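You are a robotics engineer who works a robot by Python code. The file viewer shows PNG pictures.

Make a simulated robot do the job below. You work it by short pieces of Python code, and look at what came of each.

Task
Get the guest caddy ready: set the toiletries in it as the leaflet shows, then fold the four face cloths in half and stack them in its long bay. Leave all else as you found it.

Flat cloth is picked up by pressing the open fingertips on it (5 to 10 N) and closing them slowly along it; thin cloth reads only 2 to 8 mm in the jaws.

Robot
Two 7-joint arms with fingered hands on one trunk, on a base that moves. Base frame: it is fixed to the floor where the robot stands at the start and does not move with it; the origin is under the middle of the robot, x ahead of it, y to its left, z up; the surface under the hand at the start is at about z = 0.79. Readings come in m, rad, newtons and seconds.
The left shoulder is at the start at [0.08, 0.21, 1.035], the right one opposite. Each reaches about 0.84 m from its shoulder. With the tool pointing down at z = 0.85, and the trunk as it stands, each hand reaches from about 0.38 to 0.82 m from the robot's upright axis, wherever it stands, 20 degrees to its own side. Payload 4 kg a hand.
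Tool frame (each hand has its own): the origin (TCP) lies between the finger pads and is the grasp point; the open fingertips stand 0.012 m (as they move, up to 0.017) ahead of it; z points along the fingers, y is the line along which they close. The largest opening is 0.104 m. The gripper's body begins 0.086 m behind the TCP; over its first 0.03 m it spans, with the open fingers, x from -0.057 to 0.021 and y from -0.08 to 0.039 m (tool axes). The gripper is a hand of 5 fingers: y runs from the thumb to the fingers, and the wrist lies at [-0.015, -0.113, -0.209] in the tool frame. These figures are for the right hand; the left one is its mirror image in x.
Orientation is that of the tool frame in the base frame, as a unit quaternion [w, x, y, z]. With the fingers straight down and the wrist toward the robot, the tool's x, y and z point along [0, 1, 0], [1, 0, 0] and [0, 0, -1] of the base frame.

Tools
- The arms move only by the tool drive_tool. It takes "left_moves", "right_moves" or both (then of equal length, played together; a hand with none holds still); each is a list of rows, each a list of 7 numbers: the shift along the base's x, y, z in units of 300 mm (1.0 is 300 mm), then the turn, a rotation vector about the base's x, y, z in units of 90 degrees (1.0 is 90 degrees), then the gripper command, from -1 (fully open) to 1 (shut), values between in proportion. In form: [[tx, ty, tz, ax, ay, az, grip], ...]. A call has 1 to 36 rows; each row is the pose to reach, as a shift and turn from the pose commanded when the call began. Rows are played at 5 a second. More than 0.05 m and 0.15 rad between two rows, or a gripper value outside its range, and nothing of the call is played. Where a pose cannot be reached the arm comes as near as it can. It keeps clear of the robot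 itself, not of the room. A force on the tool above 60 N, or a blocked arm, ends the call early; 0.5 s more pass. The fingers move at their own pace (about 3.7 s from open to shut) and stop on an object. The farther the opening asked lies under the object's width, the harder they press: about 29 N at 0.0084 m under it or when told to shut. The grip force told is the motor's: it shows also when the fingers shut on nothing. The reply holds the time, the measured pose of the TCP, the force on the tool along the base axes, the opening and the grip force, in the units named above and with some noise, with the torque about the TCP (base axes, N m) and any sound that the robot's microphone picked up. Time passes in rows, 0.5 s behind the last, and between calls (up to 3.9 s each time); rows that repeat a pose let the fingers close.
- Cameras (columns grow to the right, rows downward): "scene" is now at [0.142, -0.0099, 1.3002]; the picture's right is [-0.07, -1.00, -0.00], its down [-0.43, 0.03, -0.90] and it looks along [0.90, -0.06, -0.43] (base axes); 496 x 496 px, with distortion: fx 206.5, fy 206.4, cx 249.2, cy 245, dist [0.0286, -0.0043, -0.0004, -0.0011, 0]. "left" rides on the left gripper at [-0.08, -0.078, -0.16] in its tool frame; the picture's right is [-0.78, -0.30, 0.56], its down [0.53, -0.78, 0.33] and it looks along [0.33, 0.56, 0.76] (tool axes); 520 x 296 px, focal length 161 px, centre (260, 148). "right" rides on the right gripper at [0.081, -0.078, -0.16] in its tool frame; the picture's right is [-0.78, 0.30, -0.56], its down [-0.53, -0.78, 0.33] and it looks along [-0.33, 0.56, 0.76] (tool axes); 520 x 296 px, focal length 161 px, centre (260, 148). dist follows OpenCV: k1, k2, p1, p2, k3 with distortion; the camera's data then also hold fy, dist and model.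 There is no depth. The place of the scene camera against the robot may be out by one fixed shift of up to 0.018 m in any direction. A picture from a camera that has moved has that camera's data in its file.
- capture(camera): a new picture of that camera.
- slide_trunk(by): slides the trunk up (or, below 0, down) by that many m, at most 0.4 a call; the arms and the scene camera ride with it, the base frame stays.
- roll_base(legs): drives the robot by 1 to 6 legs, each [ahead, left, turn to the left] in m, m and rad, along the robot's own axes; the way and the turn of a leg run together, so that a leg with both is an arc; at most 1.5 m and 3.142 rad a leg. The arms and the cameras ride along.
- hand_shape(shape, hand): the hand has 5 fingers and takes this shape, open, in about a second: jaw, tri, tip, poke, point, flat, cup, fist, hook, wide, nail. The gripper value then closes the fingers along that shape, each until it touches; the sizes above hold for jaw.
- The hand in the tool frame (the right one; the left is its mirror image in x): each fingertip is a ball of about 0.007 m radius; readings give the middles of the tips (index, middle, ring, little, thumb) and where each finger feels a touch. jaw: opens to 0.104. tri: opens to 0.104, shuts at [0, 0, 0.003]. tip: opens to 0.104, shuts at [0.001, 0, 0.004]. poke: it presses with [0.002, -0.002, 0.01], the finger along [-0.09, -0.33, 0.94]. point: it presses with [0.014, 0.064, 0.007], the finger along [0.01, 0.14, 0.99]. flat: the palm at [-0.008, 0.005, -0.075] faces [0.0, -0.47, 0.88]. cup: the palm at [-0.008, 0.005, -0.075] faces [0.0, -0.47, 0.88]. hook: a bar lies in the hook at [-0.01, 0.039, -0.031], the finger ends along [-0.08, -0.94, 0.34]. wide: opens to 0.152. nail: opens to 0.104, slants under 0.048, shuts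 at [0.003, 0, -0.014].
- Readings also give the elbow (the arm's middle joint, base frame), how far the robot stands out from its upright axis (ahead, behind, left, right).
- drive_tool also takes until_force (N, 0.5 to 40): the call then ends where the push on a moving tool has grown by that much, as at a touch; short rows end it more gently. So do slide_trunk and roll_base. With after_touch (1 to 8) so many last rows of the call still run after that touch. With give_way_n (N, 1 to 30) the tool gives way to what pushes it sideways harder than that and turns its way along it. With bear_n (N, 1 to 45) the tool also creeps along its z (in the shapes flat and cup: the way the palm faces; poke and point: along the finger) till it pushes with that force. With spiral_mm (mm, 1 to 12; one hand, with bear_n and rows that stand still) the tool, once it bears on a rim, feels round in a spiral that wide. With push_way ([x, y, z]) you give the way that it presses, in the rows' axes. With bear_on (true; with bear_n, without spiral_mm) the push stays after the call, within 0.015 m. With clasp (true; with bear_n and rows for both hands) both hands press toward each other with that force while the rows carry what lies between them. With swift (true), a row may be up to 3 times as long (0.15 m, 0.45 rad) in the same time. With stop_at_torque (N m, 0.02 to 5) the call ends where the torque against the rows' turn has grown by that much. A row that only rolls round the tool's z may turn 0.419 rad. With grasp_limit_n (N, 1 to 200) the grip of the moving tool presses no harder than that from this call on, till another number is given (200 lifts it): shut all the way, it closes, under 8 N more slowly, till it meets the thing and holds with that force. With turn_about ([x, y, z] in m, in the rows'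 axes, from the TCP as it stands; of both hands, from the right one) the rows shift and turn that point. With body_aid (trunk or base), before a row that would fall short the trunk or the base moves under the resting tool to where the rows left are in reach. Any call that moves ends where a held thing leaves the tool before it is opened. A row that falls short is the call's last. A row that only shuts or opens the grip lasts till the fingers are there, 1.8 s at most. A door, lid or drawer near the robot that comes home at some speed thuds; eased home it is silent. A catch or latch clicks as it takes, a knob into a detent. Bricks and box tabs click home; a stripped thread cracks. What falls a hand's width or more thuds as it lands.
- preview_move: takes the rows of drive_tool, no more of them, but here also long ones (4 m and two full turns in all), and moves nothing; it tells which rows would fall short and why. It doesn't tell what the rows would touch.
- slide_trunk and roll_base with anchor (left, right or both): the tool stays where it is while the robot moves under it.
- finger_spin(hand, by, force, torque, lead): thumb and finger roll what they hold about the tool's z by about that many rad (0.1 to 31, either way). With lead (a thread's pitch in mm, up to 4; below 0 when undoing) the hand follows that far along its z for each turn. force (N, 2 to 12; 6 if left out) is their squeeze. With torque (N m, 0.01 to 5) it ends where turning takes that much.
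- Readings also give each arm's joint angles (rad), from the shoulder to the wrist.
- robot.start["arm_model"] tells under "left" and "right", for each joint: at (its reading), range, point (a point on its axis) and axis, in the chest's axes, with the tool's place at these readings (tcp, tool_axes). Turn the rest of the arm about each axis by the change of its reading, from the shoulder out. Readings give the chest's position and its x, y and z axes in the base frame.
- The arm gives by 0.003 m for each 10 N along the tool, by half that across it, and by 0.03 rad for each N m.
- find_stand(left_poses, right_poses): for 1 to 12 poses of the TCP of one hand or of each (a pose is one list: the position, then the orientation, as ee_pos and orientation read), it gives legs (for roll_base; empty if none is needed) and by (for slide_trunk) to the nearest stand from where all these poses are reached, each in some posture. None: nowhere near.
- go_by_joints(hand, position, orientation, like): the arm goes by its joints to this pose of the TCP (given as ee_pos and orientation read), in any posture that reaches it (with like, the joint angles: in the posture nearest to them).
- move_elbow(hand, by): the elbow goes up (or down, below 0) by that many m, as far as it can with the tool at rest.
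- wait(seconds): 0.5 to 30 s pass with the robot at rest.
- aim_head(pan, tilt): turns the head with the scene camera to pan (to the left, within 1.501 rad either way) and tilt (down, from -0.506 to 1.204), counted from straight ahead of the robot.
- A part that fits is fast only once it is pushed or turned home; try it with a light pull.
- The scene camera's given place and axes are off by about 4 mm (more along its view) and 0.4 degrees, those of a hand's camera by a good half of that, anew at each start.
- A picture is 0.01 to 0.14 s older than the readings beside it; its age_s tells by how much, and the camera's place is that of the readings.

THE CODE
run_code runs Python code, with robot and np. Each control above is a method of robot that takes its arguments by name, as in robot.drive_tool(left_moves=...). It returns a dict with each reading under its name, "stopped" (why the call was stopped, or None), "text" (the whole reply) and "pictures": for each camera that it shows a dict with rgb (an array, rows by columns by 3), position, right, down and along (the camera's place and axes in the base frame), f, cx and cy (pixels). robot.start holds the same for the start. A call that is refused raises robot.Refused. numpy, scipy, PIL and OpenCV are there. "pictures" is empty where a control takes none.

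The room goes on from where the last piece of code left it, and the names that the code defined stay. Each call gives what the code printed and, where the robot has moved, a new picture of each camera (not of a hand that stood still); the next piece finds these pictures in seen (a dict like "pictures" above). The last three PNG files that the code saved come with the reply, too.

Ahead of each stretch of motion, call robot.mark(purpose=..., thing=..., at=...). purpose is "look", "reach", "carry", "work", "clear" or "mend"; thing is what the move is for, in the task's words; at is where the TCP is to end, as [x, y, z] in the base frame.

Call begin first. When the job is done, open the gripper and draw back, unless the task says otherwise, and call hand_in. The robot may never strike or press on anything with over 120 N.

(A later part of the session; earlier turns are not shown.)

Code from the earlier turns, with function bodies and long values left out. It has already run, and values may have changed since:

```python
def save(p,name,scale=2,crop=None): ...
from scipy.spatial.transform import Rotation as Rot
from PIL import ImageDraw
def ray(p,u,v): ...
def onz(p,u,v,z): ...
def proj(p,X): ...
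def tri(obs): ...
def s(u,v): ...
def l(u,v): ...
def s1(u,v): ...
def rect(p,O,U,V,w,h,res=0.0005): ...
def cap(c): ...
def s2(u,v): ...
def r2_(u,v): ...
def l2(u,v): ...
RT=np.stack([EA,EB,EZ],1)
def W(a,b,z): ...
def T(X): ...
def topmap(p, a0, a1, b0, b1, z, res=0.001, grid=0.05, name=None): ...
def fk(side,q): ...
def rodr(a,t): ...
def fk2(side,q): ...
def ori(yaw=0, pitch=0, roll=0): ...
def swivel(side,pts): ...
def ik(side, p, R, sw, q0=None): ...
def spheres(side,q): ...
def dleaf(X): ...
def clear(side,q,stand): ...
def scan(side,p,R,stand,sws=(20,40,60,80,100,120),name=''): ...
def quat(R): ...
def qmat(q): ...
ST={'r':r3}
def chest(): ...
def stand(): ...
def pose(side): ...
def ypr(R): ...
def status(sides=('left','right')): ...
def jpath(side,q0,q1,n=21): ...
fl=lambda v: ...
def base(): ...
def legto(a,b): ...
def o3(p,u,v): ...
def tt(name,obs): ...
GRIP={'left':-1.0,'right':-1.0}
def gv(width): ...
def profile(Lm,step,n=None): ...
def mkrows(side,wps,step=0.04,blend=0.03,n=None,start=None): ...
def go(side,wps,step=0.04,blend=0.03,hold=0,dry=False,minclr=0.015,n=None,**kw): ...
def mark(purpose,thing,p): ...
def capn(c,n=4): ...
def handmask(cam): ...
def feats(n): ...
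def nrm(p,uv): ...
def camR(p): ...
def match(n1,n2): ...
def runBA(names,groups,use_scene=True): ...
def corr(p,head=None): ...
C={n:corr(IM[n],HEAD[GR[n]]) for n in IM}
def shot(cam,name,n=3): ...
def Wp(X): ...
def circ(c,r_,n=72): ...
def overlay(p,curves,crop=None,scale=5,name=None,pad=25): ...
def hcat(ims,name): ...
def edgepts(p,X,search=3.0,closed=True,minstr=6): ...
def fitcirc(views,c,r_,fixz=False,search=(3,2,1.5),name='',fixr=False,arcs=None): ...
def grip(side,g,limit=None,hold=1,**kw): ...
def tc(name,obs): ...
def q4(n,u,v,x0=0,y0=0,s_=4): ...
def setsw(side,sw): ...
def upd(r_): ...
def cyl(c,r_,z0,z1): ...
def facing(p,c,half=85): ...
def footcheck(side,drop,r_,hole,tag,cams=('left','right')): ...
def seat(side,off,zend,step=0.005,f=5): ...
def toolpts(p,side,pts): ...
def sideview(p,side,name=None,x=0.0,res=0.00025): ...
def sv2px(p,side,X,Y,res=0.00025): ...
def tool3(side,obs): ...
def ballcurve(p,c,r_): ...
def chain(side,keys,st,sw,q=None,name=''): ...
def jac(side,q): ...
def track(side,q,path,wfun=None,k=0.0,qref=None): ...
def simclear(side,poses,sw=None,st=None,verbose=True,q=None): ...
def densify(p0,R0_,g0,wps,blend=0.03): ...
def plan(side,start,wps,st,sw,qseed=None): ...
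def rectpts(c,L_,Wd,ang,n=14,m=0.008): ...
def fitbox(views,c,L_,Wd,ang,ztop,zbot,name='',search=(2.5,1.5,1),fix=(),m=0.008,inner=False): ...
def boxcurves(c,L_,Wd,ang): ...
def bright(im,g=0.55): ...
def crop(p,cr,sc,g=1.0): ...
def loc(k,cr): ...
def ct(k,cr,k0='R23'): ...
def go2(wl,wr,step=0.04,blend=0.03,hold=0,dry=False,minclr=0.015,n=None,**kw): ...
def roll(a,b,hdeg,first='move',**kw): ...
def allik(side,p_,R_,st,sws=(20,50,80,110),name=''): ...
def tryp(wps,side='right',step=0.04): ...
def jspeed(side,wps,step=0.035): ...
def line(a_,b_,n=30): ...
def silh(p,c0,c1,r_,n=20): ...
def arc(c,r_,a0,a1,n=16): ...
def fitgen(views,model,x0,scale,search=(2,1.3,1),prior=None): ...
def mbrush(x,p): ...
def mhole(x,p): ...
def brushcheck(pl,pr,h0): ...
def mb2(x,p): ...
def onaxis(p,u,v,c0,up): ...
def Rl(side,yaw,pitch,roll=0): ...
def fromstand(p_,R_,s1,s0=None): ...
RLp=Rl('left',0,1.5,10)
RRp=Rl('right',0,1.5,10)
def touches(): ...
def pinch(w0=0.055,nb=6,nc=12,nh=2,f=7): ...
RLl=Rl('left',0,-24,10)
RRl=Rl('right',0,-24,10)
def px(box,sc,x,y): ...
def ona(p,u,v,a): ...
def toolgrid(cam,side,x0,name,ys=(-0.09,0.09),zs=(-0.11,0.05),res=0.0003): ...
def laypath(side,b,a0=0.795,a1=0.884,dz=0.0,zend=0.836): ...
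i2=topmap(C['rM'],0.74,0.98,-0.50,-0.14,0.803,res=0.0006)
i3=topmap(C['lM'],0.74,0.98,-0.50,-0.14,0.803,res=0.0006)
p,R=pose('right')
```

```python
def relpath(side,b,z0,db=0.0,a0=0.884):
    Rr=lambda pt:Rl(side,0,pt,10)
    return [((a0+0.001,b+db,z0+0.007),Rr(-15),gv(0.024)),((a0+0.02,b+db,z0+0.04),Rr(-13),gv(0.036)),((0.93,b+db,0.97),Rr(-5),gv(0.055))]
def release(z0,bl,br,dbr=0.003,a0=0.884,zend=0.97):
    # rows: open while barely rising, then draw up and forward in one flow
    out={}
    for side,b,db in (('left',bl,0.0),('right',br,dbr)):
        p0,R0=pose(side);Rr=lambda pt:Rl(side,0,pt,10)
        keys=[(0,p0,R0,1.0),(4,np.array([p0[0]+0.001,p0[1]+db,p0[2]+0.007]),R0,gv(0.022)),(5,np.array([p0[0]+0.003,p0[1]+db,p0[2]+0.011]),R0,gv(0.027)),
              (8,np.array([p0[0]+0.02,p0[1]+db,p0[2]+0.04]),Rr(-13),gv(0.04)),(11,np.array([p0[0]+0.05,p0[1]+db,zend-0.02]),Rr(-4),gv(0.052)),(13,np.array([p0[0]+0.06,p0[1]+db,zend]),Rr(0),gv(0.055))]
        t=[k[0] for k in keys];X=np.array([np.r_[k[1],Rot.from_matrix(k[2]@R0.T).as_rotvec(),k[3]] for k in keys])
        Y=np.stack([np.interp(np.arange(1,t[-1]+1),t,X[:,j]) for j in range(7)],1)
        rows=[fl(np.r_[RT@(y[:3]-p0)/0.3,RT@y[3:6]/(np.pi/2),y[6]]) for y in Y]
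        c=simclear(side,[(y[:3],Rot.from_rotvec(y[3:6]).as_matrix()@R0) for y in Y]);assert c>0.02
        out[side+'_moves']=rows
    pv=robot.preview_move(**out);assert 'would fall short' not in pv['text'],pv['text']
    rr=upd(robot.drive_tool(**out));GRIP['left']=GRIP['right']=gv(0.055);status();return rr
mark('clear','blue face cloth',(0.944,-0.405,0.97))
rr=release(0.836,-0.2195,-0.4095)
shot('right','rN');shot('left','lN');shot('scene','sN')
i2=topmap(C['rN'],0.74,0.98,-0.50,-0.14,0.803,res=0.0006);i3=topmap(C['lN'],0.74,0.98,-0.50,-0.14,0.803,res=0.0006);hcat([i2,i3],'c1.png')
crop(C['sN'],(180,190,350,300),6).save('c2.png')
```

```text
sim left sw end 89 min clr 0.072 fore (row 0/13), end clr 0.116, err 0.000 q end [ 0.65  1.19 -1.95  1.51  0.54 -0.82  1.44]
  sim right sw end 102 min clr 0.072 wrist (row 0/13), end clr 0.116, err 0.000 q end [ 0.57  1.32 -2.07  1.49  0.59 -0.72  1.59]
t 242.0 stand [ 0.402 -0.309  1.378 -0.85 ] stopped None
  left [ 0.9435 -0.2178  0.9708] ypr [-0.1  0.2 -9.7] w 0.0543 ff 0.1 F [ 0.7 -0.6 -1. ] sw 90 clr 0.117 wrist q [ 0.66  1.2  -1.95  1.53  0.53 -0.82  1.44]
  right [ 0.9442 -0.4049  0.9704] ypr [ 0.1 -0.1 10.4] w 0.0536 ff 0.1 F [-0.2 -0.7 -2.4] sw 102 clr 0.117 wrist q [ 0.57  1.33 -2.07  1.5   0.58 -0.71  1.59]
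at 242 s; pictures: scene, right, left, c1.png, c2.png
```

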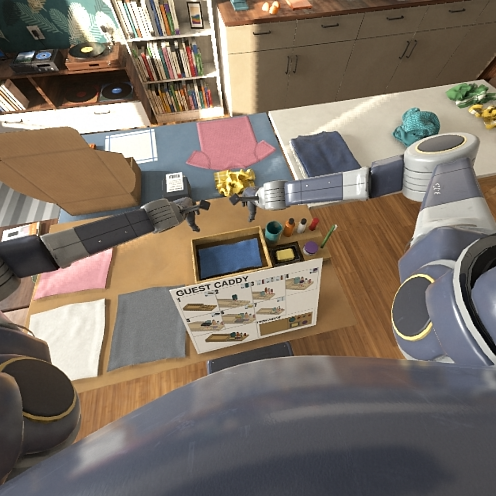

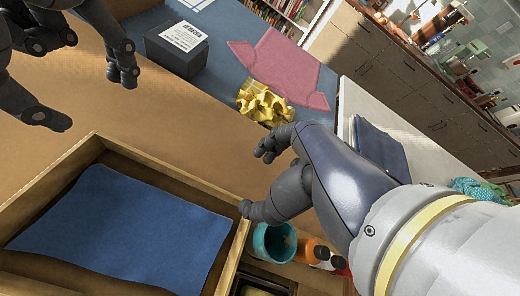

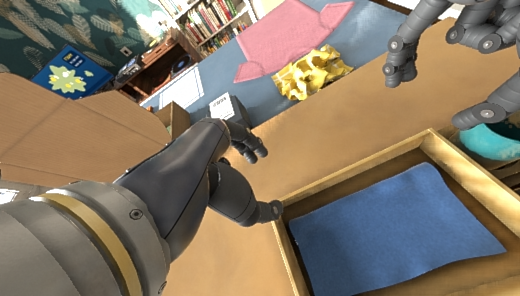

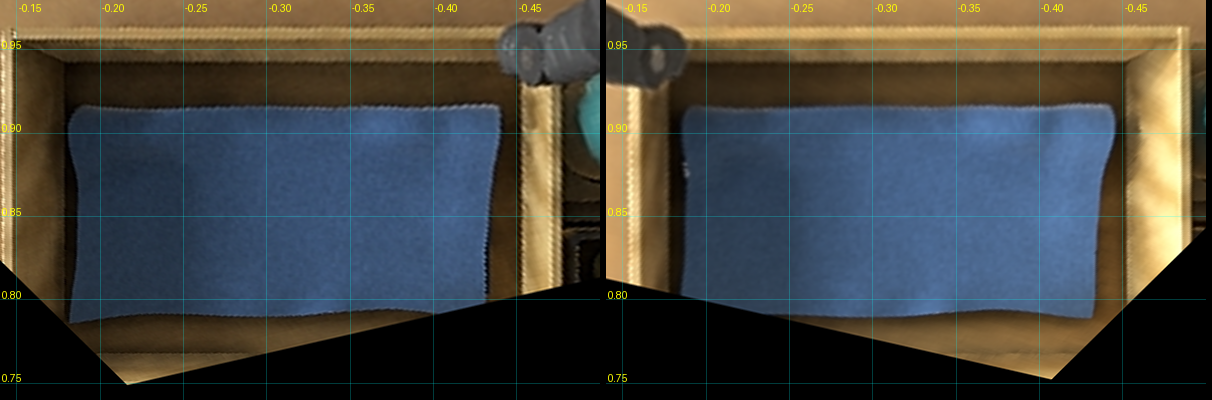

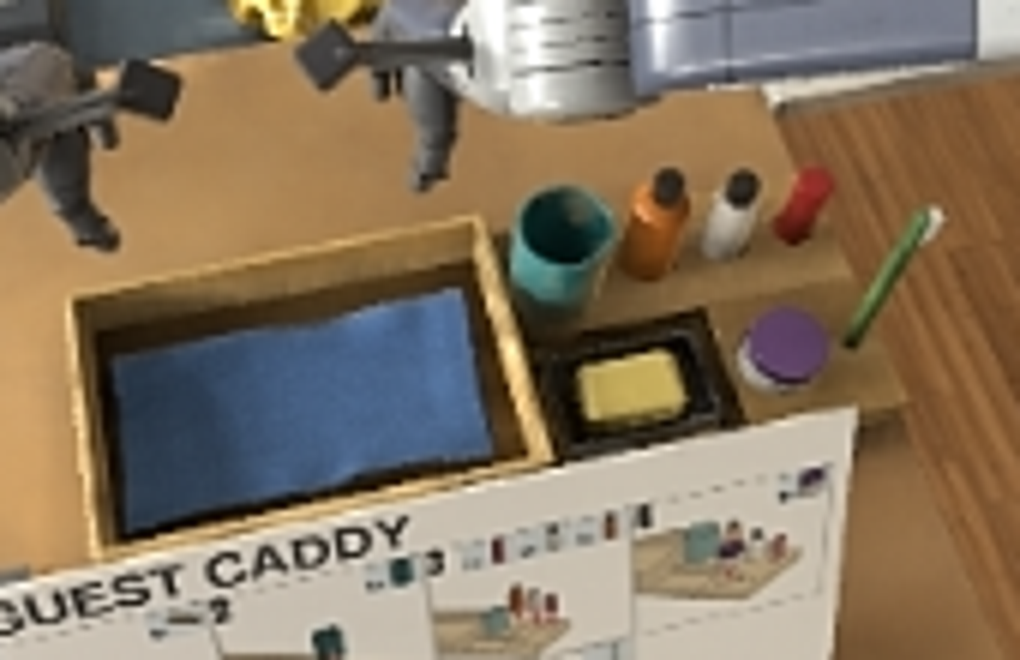

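```python
crop(C['rN'],(0,130,260,296),4,0.7).save('c1.png');crop(C['lN'],(260,130,520,296),4,0.7).save('c2.png')
sws=(60,70,80,90,100,110,120)
for S in ((0.402,0.10,1.378,0),(0.402,0.05,1.378,0),(0.402,0.05,1.378,15),(0.402,0.0,1.378,20)):
    print(S)
    scan('right',(0.968,0.205,0.803),RRp,S,sws,'pink');scan('left',(0.968,0.395,0.803),RLp,S,sws,'pink')
```

```text
(0.402, 0.1, 1.378, 0)
pink         r 60:+88e 70:+88e 80:+91e 90:+96e 100:+104e 110:+113e 120:+124e q4=0.29
pink         l 60:+491c 70:+491c 80:+491c 90:+491c 100:+491c 110:+491c 120:+491c q4=0.76
(0.402, 0.05, 1.378, 0)
pink         r 60:-- 70:-- 80:-- 90:-- 100:-- 110:-- 120:-- 
pink         l 60:+490u 70:+491c 80:+491c 90:+491c 100:+491c 110:+491c 120:-- q4=0.64
(0.402, 0.05, 1.378, 15)
pink         r 60:+48e 70:+58e 80:+71e 90:+87e 100:+104e 110:+122e 120:+139e q4=0.53
pink         l 60:+475e 70:+484e 80:+491c 90:+491c 100:+491c 110:+491c 120:-- q4=0.20
(0.402, 0.0, 1.378, 20)
pink         r 60:+54e 70:+63e 80:+74e 90:+87e 100:+101e 110:+115e 120:+130e q4=0.40
pink         l 60:-- 70:-- 80:-- 90:-- 100:-- 110:-- 120:--
at 242 s; pictures: c1.png, c2.png
```

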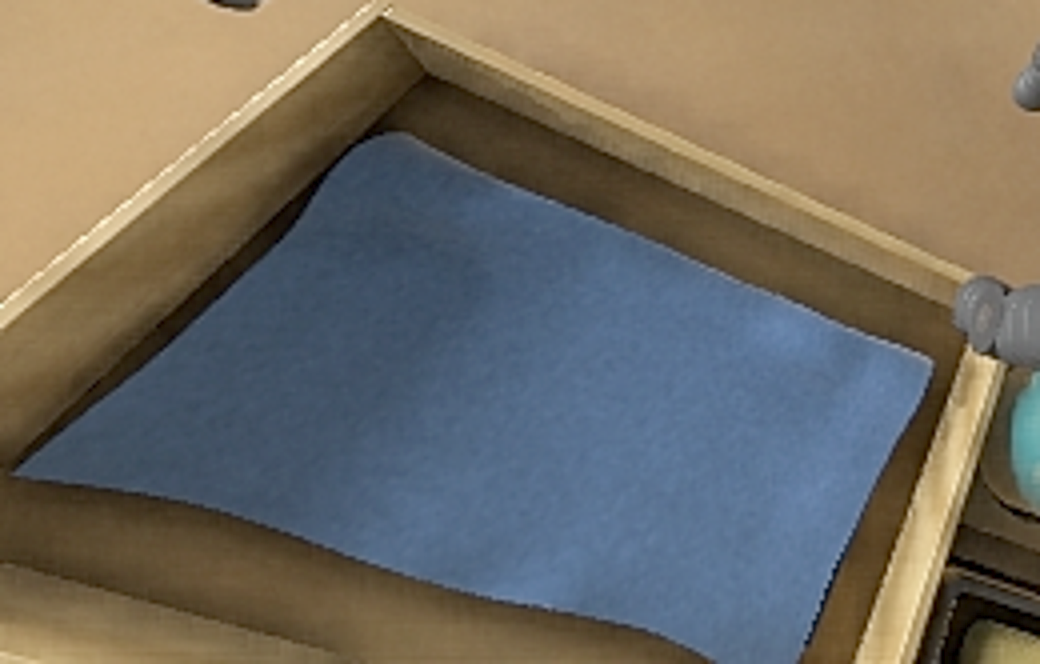

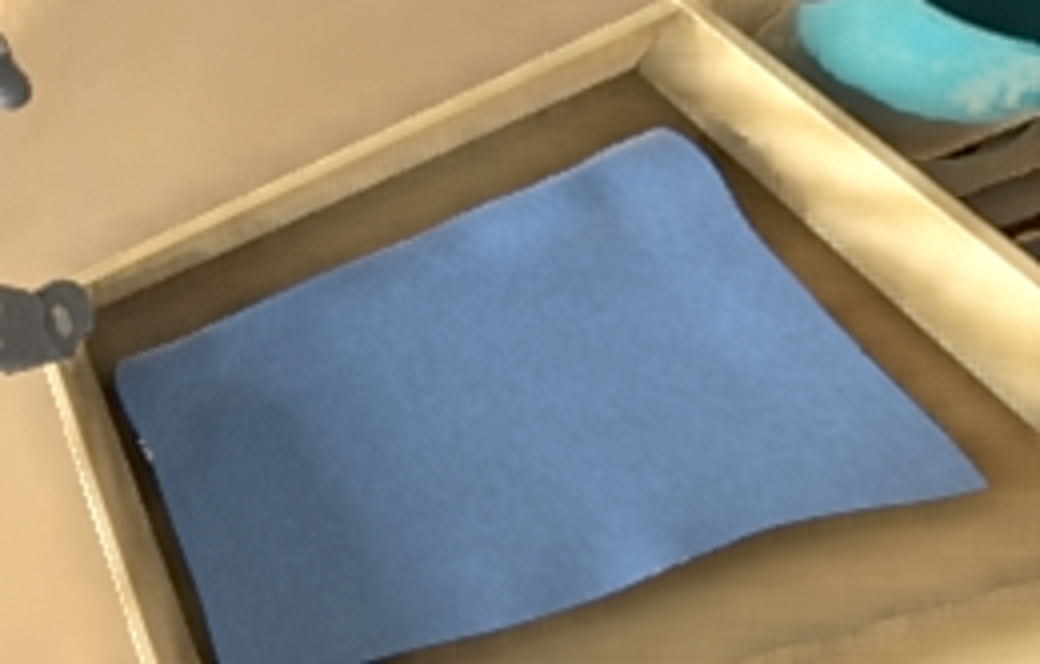

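```python
tc('left hump',[(C['rN'],*px((0,130),4,345,155)),(C['lN'],*px((260,130),4,116,385))])
tc('right hump',[(C['rN'],*px((0,130),4,931,372)),(C['lN'],*px((260,130),4,700,150))])
tc('left kink',[(C['rN'],*px((0,130),4,283,238)),(C['lN'],*px((260,130),4,152,458))])
tc('near-left',[(C['rN'],*px((0,130),4,12,472)),(C['sN'],*px((180,190),6,125,535))])
tc('near-right',[(C['lN'],*px((260,130),4,988,486)),(C['sN'],*px((180,190),6,492,456))])
tc('far-right',[(C['lN'],*px((260,130),4,675,132)),(C['sN'],*px((180,190),6,460,290))])
tc('floor corner',[(C['rN'],*px((0,130),4,427,73)),(C['lN'],*px((260,130),4,88,338))])
for S in ((0.402,0.10,1.33,0),(0.402,0.10,1.378,8),(0.402,0.10,1.378,12),(0.402,0.09,1.35,8)):
    print(S)
    scan('right',(0.968,0.205,0.803),RRp,S,sws,'pink');scan('left',(0.968,0.395,0.803),RLp,S,sws,'pink')
for S in ((0.20,0.10,1.378,0),(0.20,0.20,1.378,0),(0.25,0.10,1.378,0),(0.30,0.10,1.378,10),(0.402,0.10,1.378,10)):
    print(S)
    scan('right',(0.67,0.21,0.803),RRp,S,sws,'white');scan('left',(0.67,0.40,0.803),RLp,S,sws,'white')
print(robot.start['text'][:0] if 'text' in robot.start else '')
```

```text
left hump      [ 0.9016 -0.1915  0.8263] [3.1 3.1]
right hump     [ 0.9049 -0.433   0.8278] [3.6 3.6]
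left kink      [ 0.8707 -0.1924  0.8159] [3.5 3.5]
near-left      [ 0.7878 -0.1828  0.8071] [0.1 0.1]
near-right     [ 0.79   -0.4286  0.8067] [0.7 0.7]
far-right      [ 0.9108 -0.4345  0.8203] [0.6 0.6]
floor corner   [ 0.9354 -0.1831  0.8123] [5.1 5.1]
(0.402, 0.1, 1.33, 0)
pink         r 60:+26e 70:+30e 80:+41e 90:+56e 100:+75e 110:+94e 120:+114e q4=0.62
pink         l 60:+491c 70:+491c 80:+491c 90:+491c 100:+491c 110:+491c 120:+491c q4=0.98
(0.402, 0.1, 1.378, 8)
pink         r 60:+54e 70:+60e 80:+71e 90:+86e 100:+103e 110:+121e 120:+139e q4=0.56
pink         l 60:+491c 70:+491c 80:+491c 90:+491c 100:+491c 110:+491c 120:+491c q4=0.60
(0.402, 0.1, 1.378, 12)
pink         r 60:+44e 70:+54e 80:+69e 90:+87e 100:+107e 110:+128e 120:+149e q4=0.67
pink         l 60:+491c 70:+491c 80:+491c 90:+491c 100:+491c 110:+491c 120:+491c q4=0.49
(0.402, 0.09, 1.35, 8)
pink         r 60:+25e 70:+35e 80:+51e 90:+70e 100:+91e 110:+112e 120:+133e q4=0.69
pink         l 60:+491c 70:+491c 80:+491c 90:+491c 100:+491c 110:+491c 120:+491c q4=0.73
(0.2, 0.1, 1.378, 0)
white        r 60:+176e 70:+172e 80:+174e 90:+172e 100:+174e 110:+180e 120:+192e q4=0.81
white        l 60:+456c 70:+456c 80:+456c 90:+456c 100:+456c 110:+456c 120:+456c q4=1.14
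(0.2, 0.2, 1.378, 0)
white        r 60:+194e 70:+184e 80:+179e 90:+181e 100:+179e 110:+183e 120:+194e q4=1.08
white        l 60:+456c 70:+456c 80:+456c 90:+456c 100:+456c 110:+456c 120:+456c q4=1.24
(0.25, 0.1, 1.378, 0)
white        r 60:+133e 70:+131e 80:+132e 90:+131e 100:+138e 110:+152e 120:+170e q4=0.97
white        l 60:+456c 70:+456c 80:+456c 90:+456c 100:+456c 110:+456c 120:+456c q4=1.28
(0.3, 0.1, 1.378, 10)
white        r 60:+71e 70:+71e 80:+74e 90:+89e 100:+111e 110:+139e 120:+169e q4=1.20
white        l 60:+456c 70:+456c 80:+456c 90:+456c 100:-- 110:-- 120:-- q4=1.32
(0.402, 0.1, 1.378, 10)
white        r 60:+28e 70:+53e 80:+85e 90:+119e 100:+153e 110:+187e 120:+209e q4=1.30
white        l 60:+456c 70:+456c 80:+456c 90:+456c 100:+456c 110:+456c 120:+456c q4=1.50
at 242 s; pictures: none, as the robot has not moved
```

```python
sws=(80,90,100,110,120)
for zc in (1.345,):
    S=(0.402,-0.312,zc,0)
    for side,b in (('right',-0.4095),('left',-0.2195)):
        for (a,z,pt) in ((0.80,0.913,-24),(0.832,0.885,-22),(0.862,0.862,-18),(0.884,0.85,-15),(0.944,0.94,0)):
            scan(side,(a,b,z),Rl(side,0,pt,10),S,sws,'%.2f %.2f %d'%(a,z,pt))
    S=(0.402,0.10,zc,0)
    scan('right',(0.968,0.205,0.803),RRp,S,sws,'pink');scan('left',(0.968,0.395,0.803),RLp,S,sws,'pink')
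    for bb in (-0.2,-0.1,0.0,0.1):
        S=(0.402,bb,zc,0);scan('right',(0.944,bb-0.095,0.937),RRp,S,sws,'roll %.1f'%bb)
```

```text
0.80 0.91 -24 r 80:+66w 90:+65w 100:+64w 110:+63w 120:+63w q4=1.70
0.83 0.89 -22 r 80:+63f 90:+64w 100:+63w 110:+62w 120:+61w q4=1.55
0.86 0.86 -18 r 80:+53f 90:+66w 100:+65w 110:+64w 120:+64w q4=1.43
0.88 0.85 -15 r 80:+48f 90:+64f 100:+72w 110:+72w 120:+72w q4=1.35
0.94 0.94 0  r 80:+92f 90:+99w 100:+98w 110:+98w 120:+99w q4=1.51
0.80 0.91 -24 l 80:+65w 90:+64w 100:+64w 110:+63w 120:+63w q4=1.70
0.83 0.89 -22 l 80:+64w 90:+63w 100:+62w 110:+62w 120:+61w q4=1.54
0.86 0.86 -18 l 80:+66f 90:+66w 100:+65w 110:+64w 120:+64w q4=1.42
0.88 0.85 -15 l 80:+66f 90:+73w 100:+72w 110:+72w 120:+71w q4=1.34
0.94 0.94 0  l 80:+99w 90:+98w 100:+98w 110:+98w 120:+99w q4=1.51
pink         r 80:+54e 90:+66e 100:+82e 110:+99e 120:+117e q4=0.54
pink         l 80:+491c 90:+491c 100:+491c 110:+491c 120:+491c q4=0.91
roll -0.2    r 80:+81e 90:+91w 100:+90w 110:+91w 120:+92w q4=1.52
roll -0.1    r 80:+78e 90:+91w 100:+90w 110:+91w 120:+92w q4=1.52
roll 0.0     r 80:+78e 90:+91w 100:+90w 110:+91w 120:+92w q4=1.52
roll 0.1     r 80:+78e 90:+102f 100:+114f 110:+117w 120:+116w q4=1.52
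at 242 s; pictures: none, as the robot has not moved
```

```python
mark('reach','pink face cloth',(0.944,0.20,0.937))
rr=roll(0.402,0.10,-0.85)
upd(robot.slide_trunk(by=-0.033));status()
shot('scene','sK');shot('right','rK');shot('left','lK')
hcat([topmap(C['sK'],0.80,1.13,0.12,0.47,0.794,res=0.0006),topmap(C['rK'],0.80,1.13,0.12,0.47,0.794,res=0.0006)],'c1.png')
topmap(C['lK'],0.80,1.13,0.12,0.47,0.794,res=0.0006,name='c2.png')
```

```text
t 244.8 stand [ 0.403  0.09   1.378 -0.915] stopped None
  left [0.9447 0.1806 0.9705] ypr [-0.3  0.1 -9.8] w 0.0546 ff 0.1 F [-0.5 -1.5 -0.6] sw 90 clr 0.299 cam q [ 0.66  1.2  -1.95  1.52  0.53 -0.82  1.44]
  right [ 0.9445 -0.0061  0.9698] ypr [ 0.1 -0.  10.5] w 0.0536 ff 0.0 F [ 0.4 -0.3 -0.5] sw 102 clr 0.137 wrist q [ 0.57  1.33 -2.07  1.5   0.58 -0.71  1.59]
t 245.8 stand [ 0.402  0.093  1.345 -0.904] stopped None
  left [0.944  0.1835 0.9383] ypr [-0.3  0.2 -9.9] w 0.0546 ff 0.0 F [-0.2 -0.4 -1.8] sw 90 clr 0.294 cam q [ 0.66  1.2  -1.95  1.53  0.53 -0.82  1.44]
  right [ 0.9442 -0.0036  0.9379] ypr [ 0.1 -0.  10.5] w 0.0536 ff 0.1 F [ 0.1 -0.6 -1.4] sw 102 clr 0.121 fore q [ 0.57  1.33 -2.07  1.5   0.58 -0.71  1.59]
at 246 s; pictures: scene, right, left, c1.png, c2.png
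```

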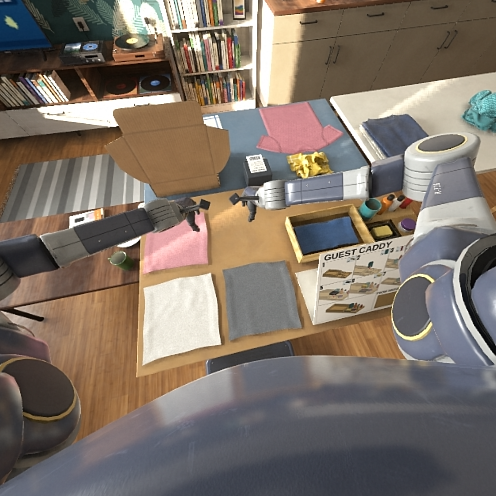

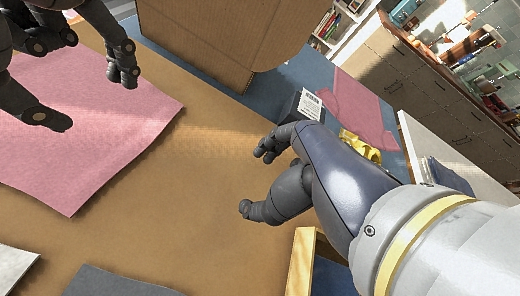

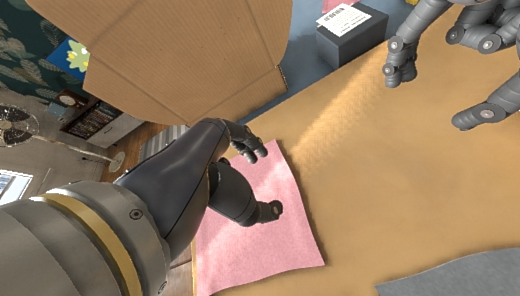

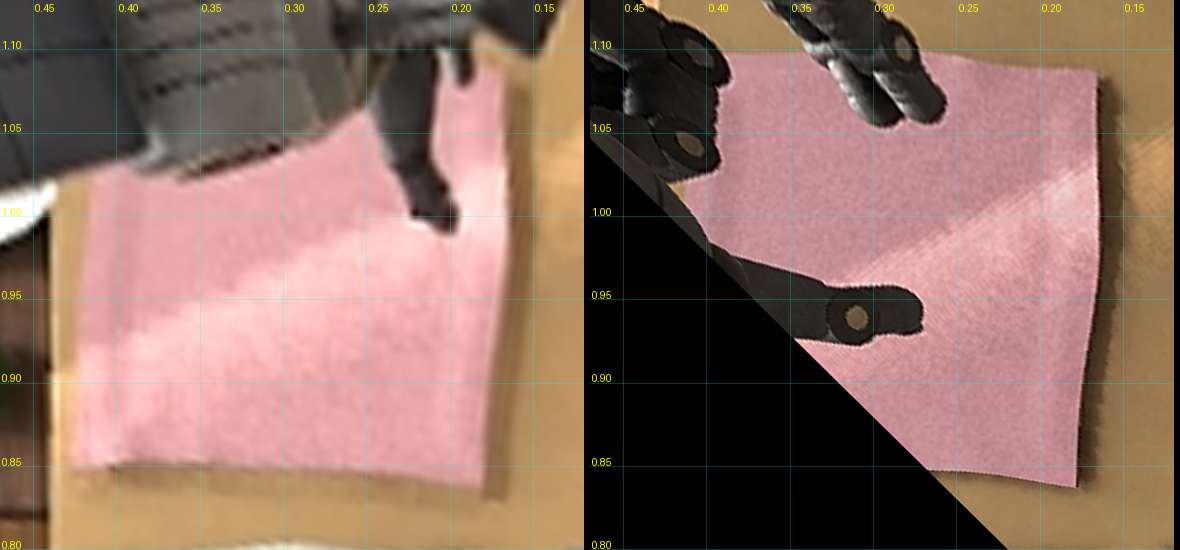

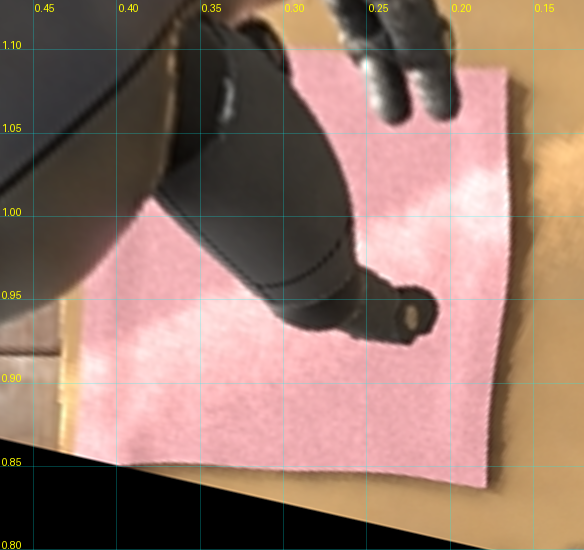

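```python
def Rp(side,yaw): return Rot.from_euler('z',yaw,degrees=True).as_matrix()@Rl(side,0,1.5,10)
pl=np.array([0.972,0.390,0.813]);pr=np.array([0.9655,0.198,0.813])
mark('reach','pink face cloth',tuple(pr))
rr=go2([(pl+[0,-0.03,0.045],Rp('left',-2.5),None),(pl,Rp('left',-2.5),gv(0.055))],[(pr+[0,-0.03,0.045],Rp('right',-2.5),None),(pr,Rp('right',-2.5),gv(0.055))],step=0.035)
shot('right','rK2');shot('left','lK2')
def pinchmap(cr,cl,a0,a1,b0,b1,name):
    ims=[]
    for c in (cr,cl):
        im=topmap(C[c],a0,a1,b0,b1,0.794,res=0.0006);d=ImageDraw.Draw(im)
        for s in ('left','right'):
            p,R=pose(s)
            for t in np.array(ST['r'][s+'_fingertips'])[[0,1,4]]:
                X=p+R@t;x=(b1-X[1])/0.0006;y=(a1-X[0])/0.0006;d.ellipse([x-3,y-3,x+3,y+3],fill=(255,0,0))
        ims.append(im)
    hcat(ims,name)
pinchmap('rK2','lK2',0.80,1.13,0.12,0.47,'c1.png')
```

```text
sim left sw end 127 min clr 0.304 cam (row 0/9), end clr 0.489, err 0.000 q end [ 0.78  1.2  -2.42  0.93  0.87  0.02  1.16]
  sim right sw end 94 min clr 0.073 elbow (row 7/9), end clr 0.073, err 0.000 q end [-0.3   0.99 -1.84  0.58  0.54 -0.64  1.75]
t 248.8 stand [ 0.403  0.095  1.345 -0.904] stopped None
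  left [0.9727 0.3891 0.8119] ypr [-2.5  1.5 -9.9] w 0.0546 ff 0.0 F [ 0.3  0.4 -0.3] sw 125 clr 0.490 cam q [ 0.79  1.19 -2.4   0.94  0.86  0.    1.14]
  right [0.9654 0.1988 0.8123] ypr [-2.6  1.3  9.7] w 0.0538 ff 0.0 F [-1.1 -2.2 -1.6] sw 94 clr 0.075 elbow q [-0.3   1.   -1.84  0.58  0.54 -0.64  1.74]
at 249 s; pictures: scene, right, left, c1.png
```

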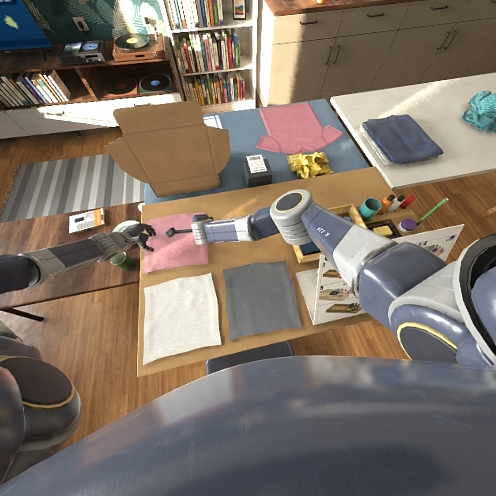

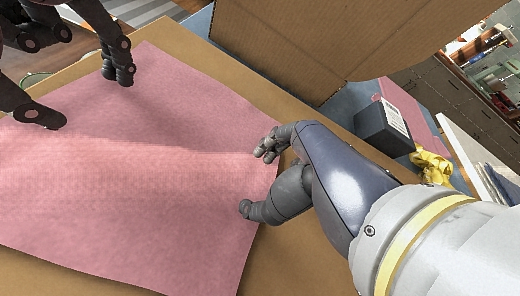

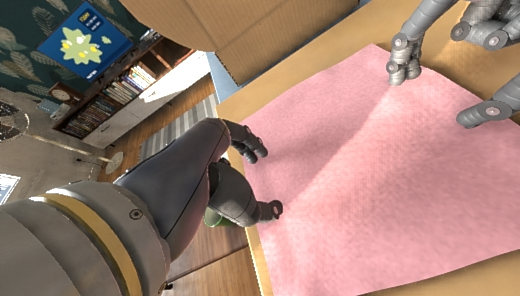

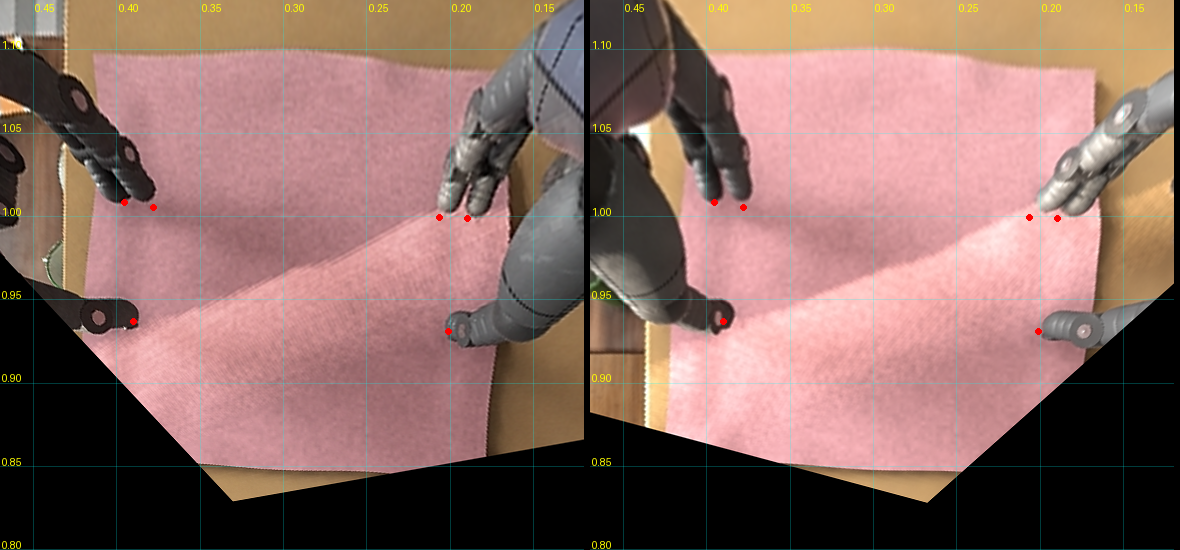

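```python
mark('work','pink face cloth',(0.9655,0.198,0.804))
rr=pinch(nb=5)
print(ST['r']['left_fingertips'],ST['r']['right_fingertips'])
shot('right','rK3');shot('left','lK3');pinchmap('rK3','lK3',0.80,1.13,0.12,0.47,'c1.png')
```

```text
t 256.5 stand [ 0.401  0.094  1.345 -0.904] stopped None
  left [0.9755 0.3873 0.8037] ypr [ -2.4   2.  -10. ] w 0.0086 ff 29.2 F [ 2.8 -4.5  7.2] sw 125 clr 0.490 cam q [ 0.77  1.16 -2.4   0.88  0.86  0.03  1.14]
  right [0.9678 0.2019 0.8045] ypr [-2.5  1.7 10.1] w 0.0083 ff 28.9 F [0.5 1.5 7.7] sw 94 clr 0.075 elbow q [-0.35  0.97 -1.82  0.5   0.55 -0.6   1.73]
[[-0.0115, 0.012, 0.0031], [0.0092, 0.0111, 0.0024], [0.025, -0.0037, -0.0654], [0.0368, -0.0055, -0.0704], [-0.0037, -0.0038, 0.0004]] [[0.0085, 0.0108, 0.0027], [-0.0101, 0.0102, 0.0015], [-0.0254, -0.0048, -0.0655], [-0.037, -0.0048, -0.0705], [0.0003, -0.0054, 0.0012]]
at 257 s; pictures: scene, right, left, c1.png
```

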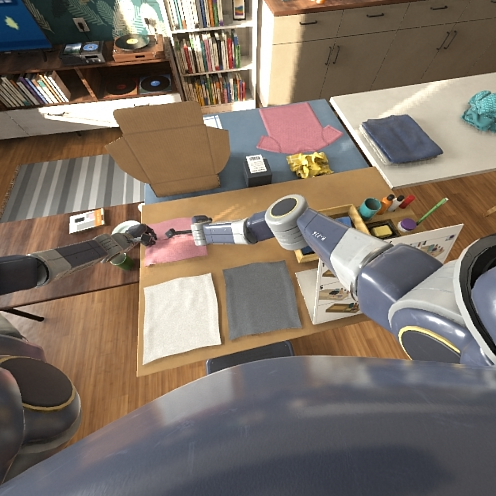

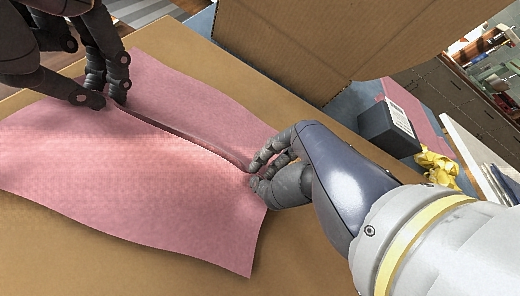

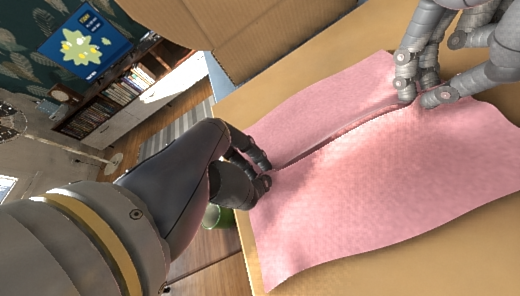

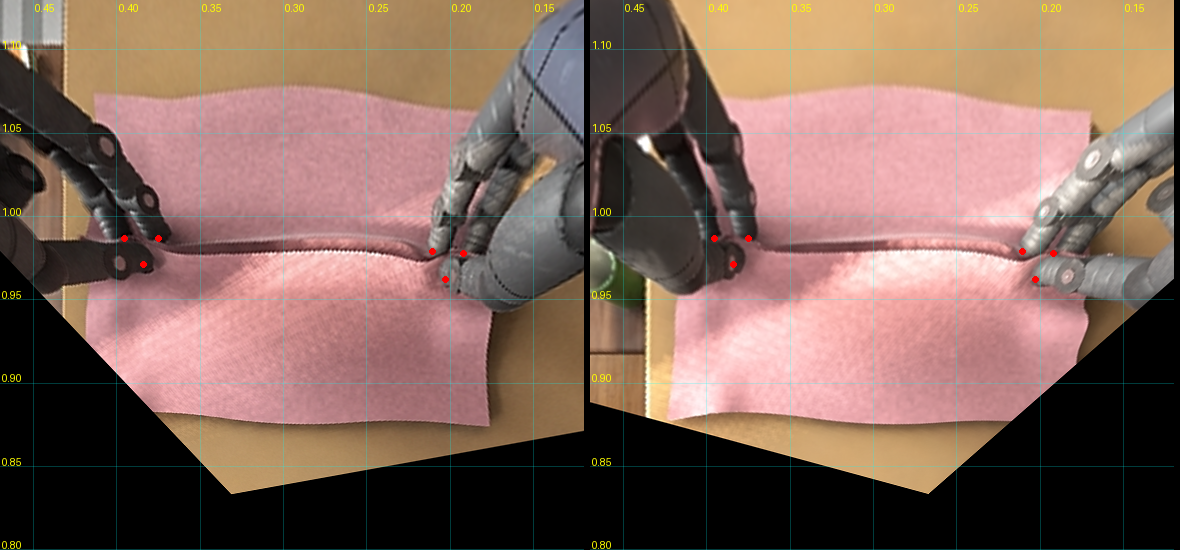

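```python
pl0,_=pose('left');pr0,_=pose('right');sp=np.linalg.norm(pl0-pr0);print(sp)
mark('carry','pink face cloth',(0.86,0.0,0.99))
bc=stand()[1]
rr=go2([((pl0[0],pl0[1],0.94),Rp('left',-2.5),None),((0.862,bc+0.094,0.995),RLl,None)],[((pr0[0],pr0[1],0.94),Rp('right',-2.5),None),((0.862,bc-0.094,0.995),RRl,None)],step=0.025,blend=0.04)
shot('right','rH');shot('left','lH');shot('scene','sH')
hcat([crop(C['rH'],(30,60,290,230),3,0.7),crop(C['sH'],(170,190,290,290),5,0.8)],'c1.png')
crop(C['lH'],(230,70,490,240),4,0.7).save('c2.png')
```

```text
0.18556939402821787
  sim left sw end 135 min clr 0.319 cam (row 16/17), end clr 0.319, err 0.000 q end [ 0.4   1.85 -2.37  1.62  1.69 -0.56  1.24]
  sim right sw end 91 min clr 0.075 elbow (row 0/17), end clr 0.155, err 0.000 q end [ 0.63  1.37 -1.81  1.6   1.23 -1.1   1.14]
t 261.4 stand [ 0.403  0.093  1.347 -0.904] stopped None
  left [0.8596 0.1877 0.9901] ypr [ -0.1 -24.7 -10. ] w 0.0039 ff 29.0 F [ 2.1  0.2 -1.5] sw 114 clr 0.318 cam q [ 0.57  1.63 -2.1   1.63  1.44 -0.81  1.24]
  right [ 0.8609 -0.0017  0.9894] ypr [ -0.  -24.3   9.8] w 0.0062 ff 28.9 F [ 1.5  0.  -2.1] sw 92 clr 0.156 elbow q [ 0.63  1.37 -1.83  1.6   1.22 -1.09  1.15]
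at 262 s; pictures: scene, right, left, c1.png, c2.png
```

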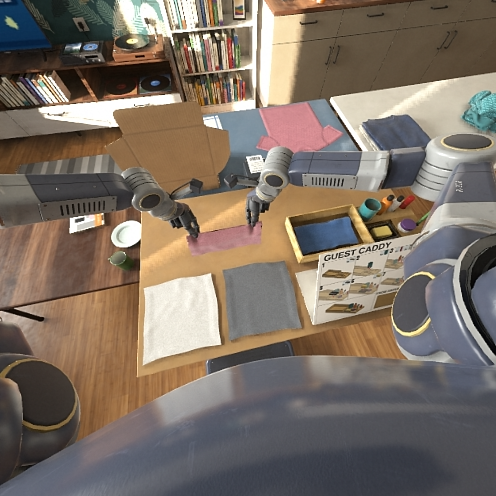

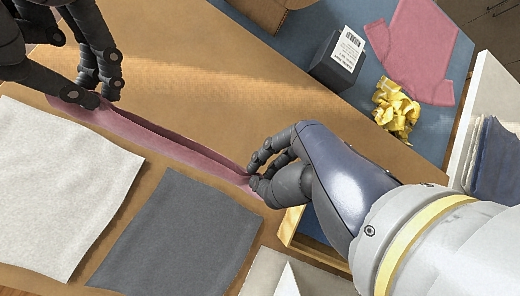

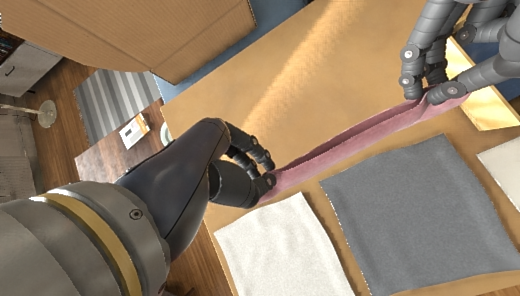

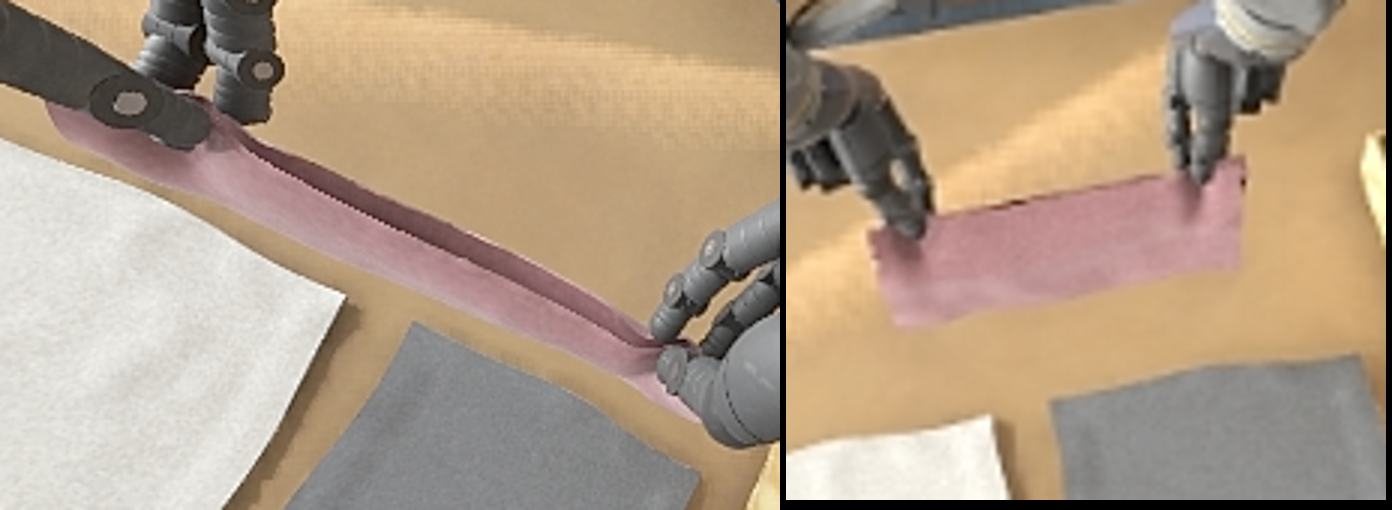

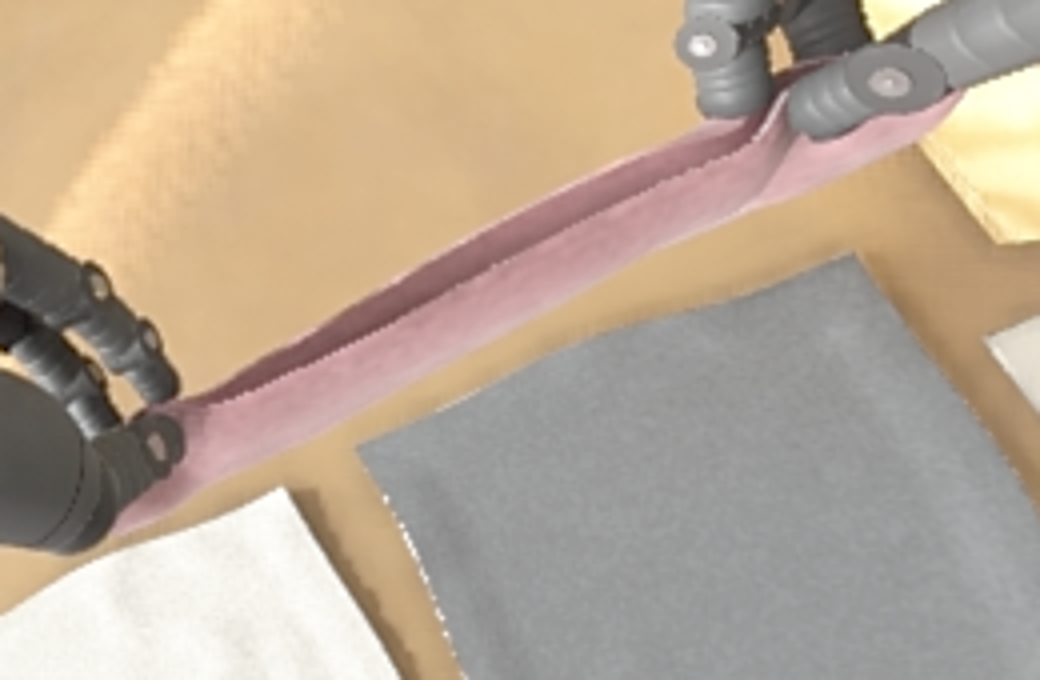

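```python
for nm,x,y in (('bl',111,325),('br',454,267),('tr',458,155),('tl',85,230),('tm',290,188)):
    print(nm,[ona(C['sH'],*px((170,190),5,x,y),a) for a in (0.84,0.85,0.86,0.87)])
hcat([toolgrid(C['rH'],'left',0.025,None,ys=(-0.06,0.08),zs=(-0.06,0.12)),toolgrid(C['lH'],'right',-0.025,None,ys=(-0.06,0.08),zs=(-0.06,0.12))],'c1.png')
hcat([topmap(C['rH'],0.80,0.92,-0.06,0.25,0.99,res=0.0004,grid=0.02)],'c2.png')
hcat([topmap(C['lH'],0.80,0.92,-0.06,0.25,0.99,res=0.0004,grid=0.02)],'c3.png')
print(T(C['rH']['position']),T(C['lH']['position']),T(C['sH']['position']))
```

```text
bl [array([0.84 , 0.218, 0.892]), array([0.85 , 0.222, 0.872]), array([0.86 , 0.226, 0.853]), array([0.87 , 0.23 , 0.833])]
br [array([ 0.84 , -0.029,  0.877]), array([ 0.85 , -0.033,  0.856]), array([ 0.86 , -0.036,  0.836]), array([ 0.87 , -0.039,  0.816])]
tr [array([ 0.84 , -0.025,  1.026]), array([ 0.85 , -0.028,  1.011]), array([ 0.86 , -0.031,  0.995]), array([ 0.87 , -0.034,  0.979])]
tl [array([0.84 , 0.202, 1.021]), array([0.85 , 0.205, 1.005]), array([0.86 , 0.209, 0.989]), array([0.87 , 0.212, 0.973])]
tm [array([0.84 , 0.079, 1.025]), array([0.85 , 0.079, 1.009]), array([0.86 , 0.079, 0.993]), array([0.87 , 0.078, 0.977])]
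[0.8602 0.0501 1.1788] [0.8606 0.1361 1.1764] [0.5065 0.0847 1.5522]
at 262 s; pictures: c1.png, c2.png, c3.png
```

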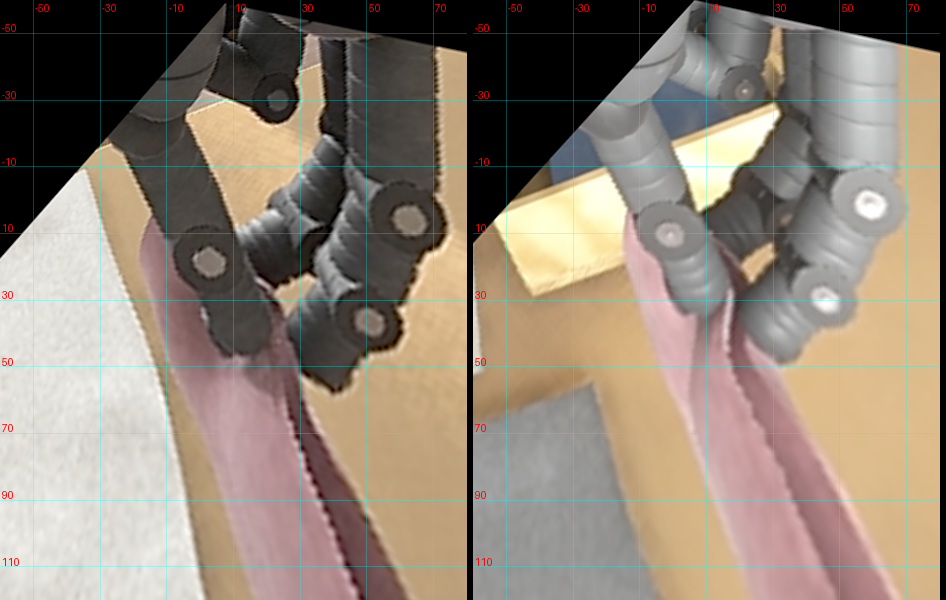

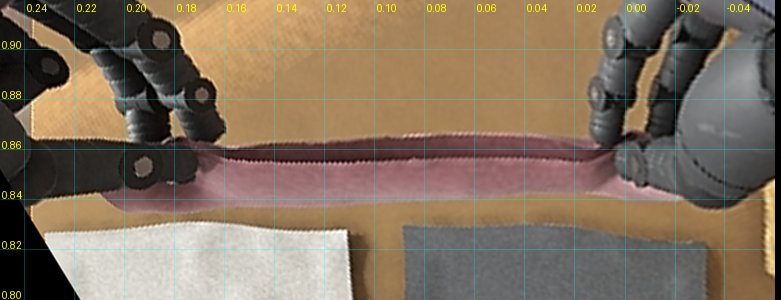

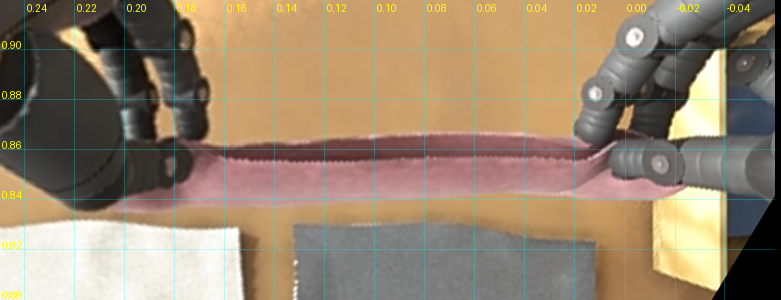

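```python
mark('carry','pink face cloth',(0.86,-0.408,0.99))
rr=roll(0.402,-0.317,-0.9)
shot('right','rL');shot('left','lL')
hcat([topmap(C['rL'],0.74,0.98,-0.50,-0.14,0.845,res=0.0006),topmap(C['lL'],0.74,0.98,-0.50,-0.14,0.845,res=0.0006)],'c1.png')
hcat([topmap(C['rL'],0.74,0.98,-0.50,-0.14,0.807,res=0.0006),topmap(C['lL'],0.74,0.98,-0.50,-0.14,0.807,res=0.0006)],'c2.png')
```

```text
t 264.7 stand [ 0.401 -0.307  1.347 -1.047] stopped None
  left [ 0.8577 -0.2138  0.9903] ypr [ -0.4 -24.7 -10.3] w 0.0039 ff 29.2 F [ 2.2 -1.  -0.8] sw 114 clr 0.106 thumb q [ 0.57  1.64 -2.1   1.63  1.44 -0.81  1.24]
  right [ 0.8585 -0.4036  0.9899] ypr [ -0.2 -24.4   9.7] w 0.0062 ff 29.2 F [ 1.7 -0.9 -3. ] sw 92 clr 0.106 thumb q [ 0.63  1.37 -1.83  1.61  1.22 -1.09  1.15]
at 265 s; pictures: scene, right, left, c1.png, c2.png
```

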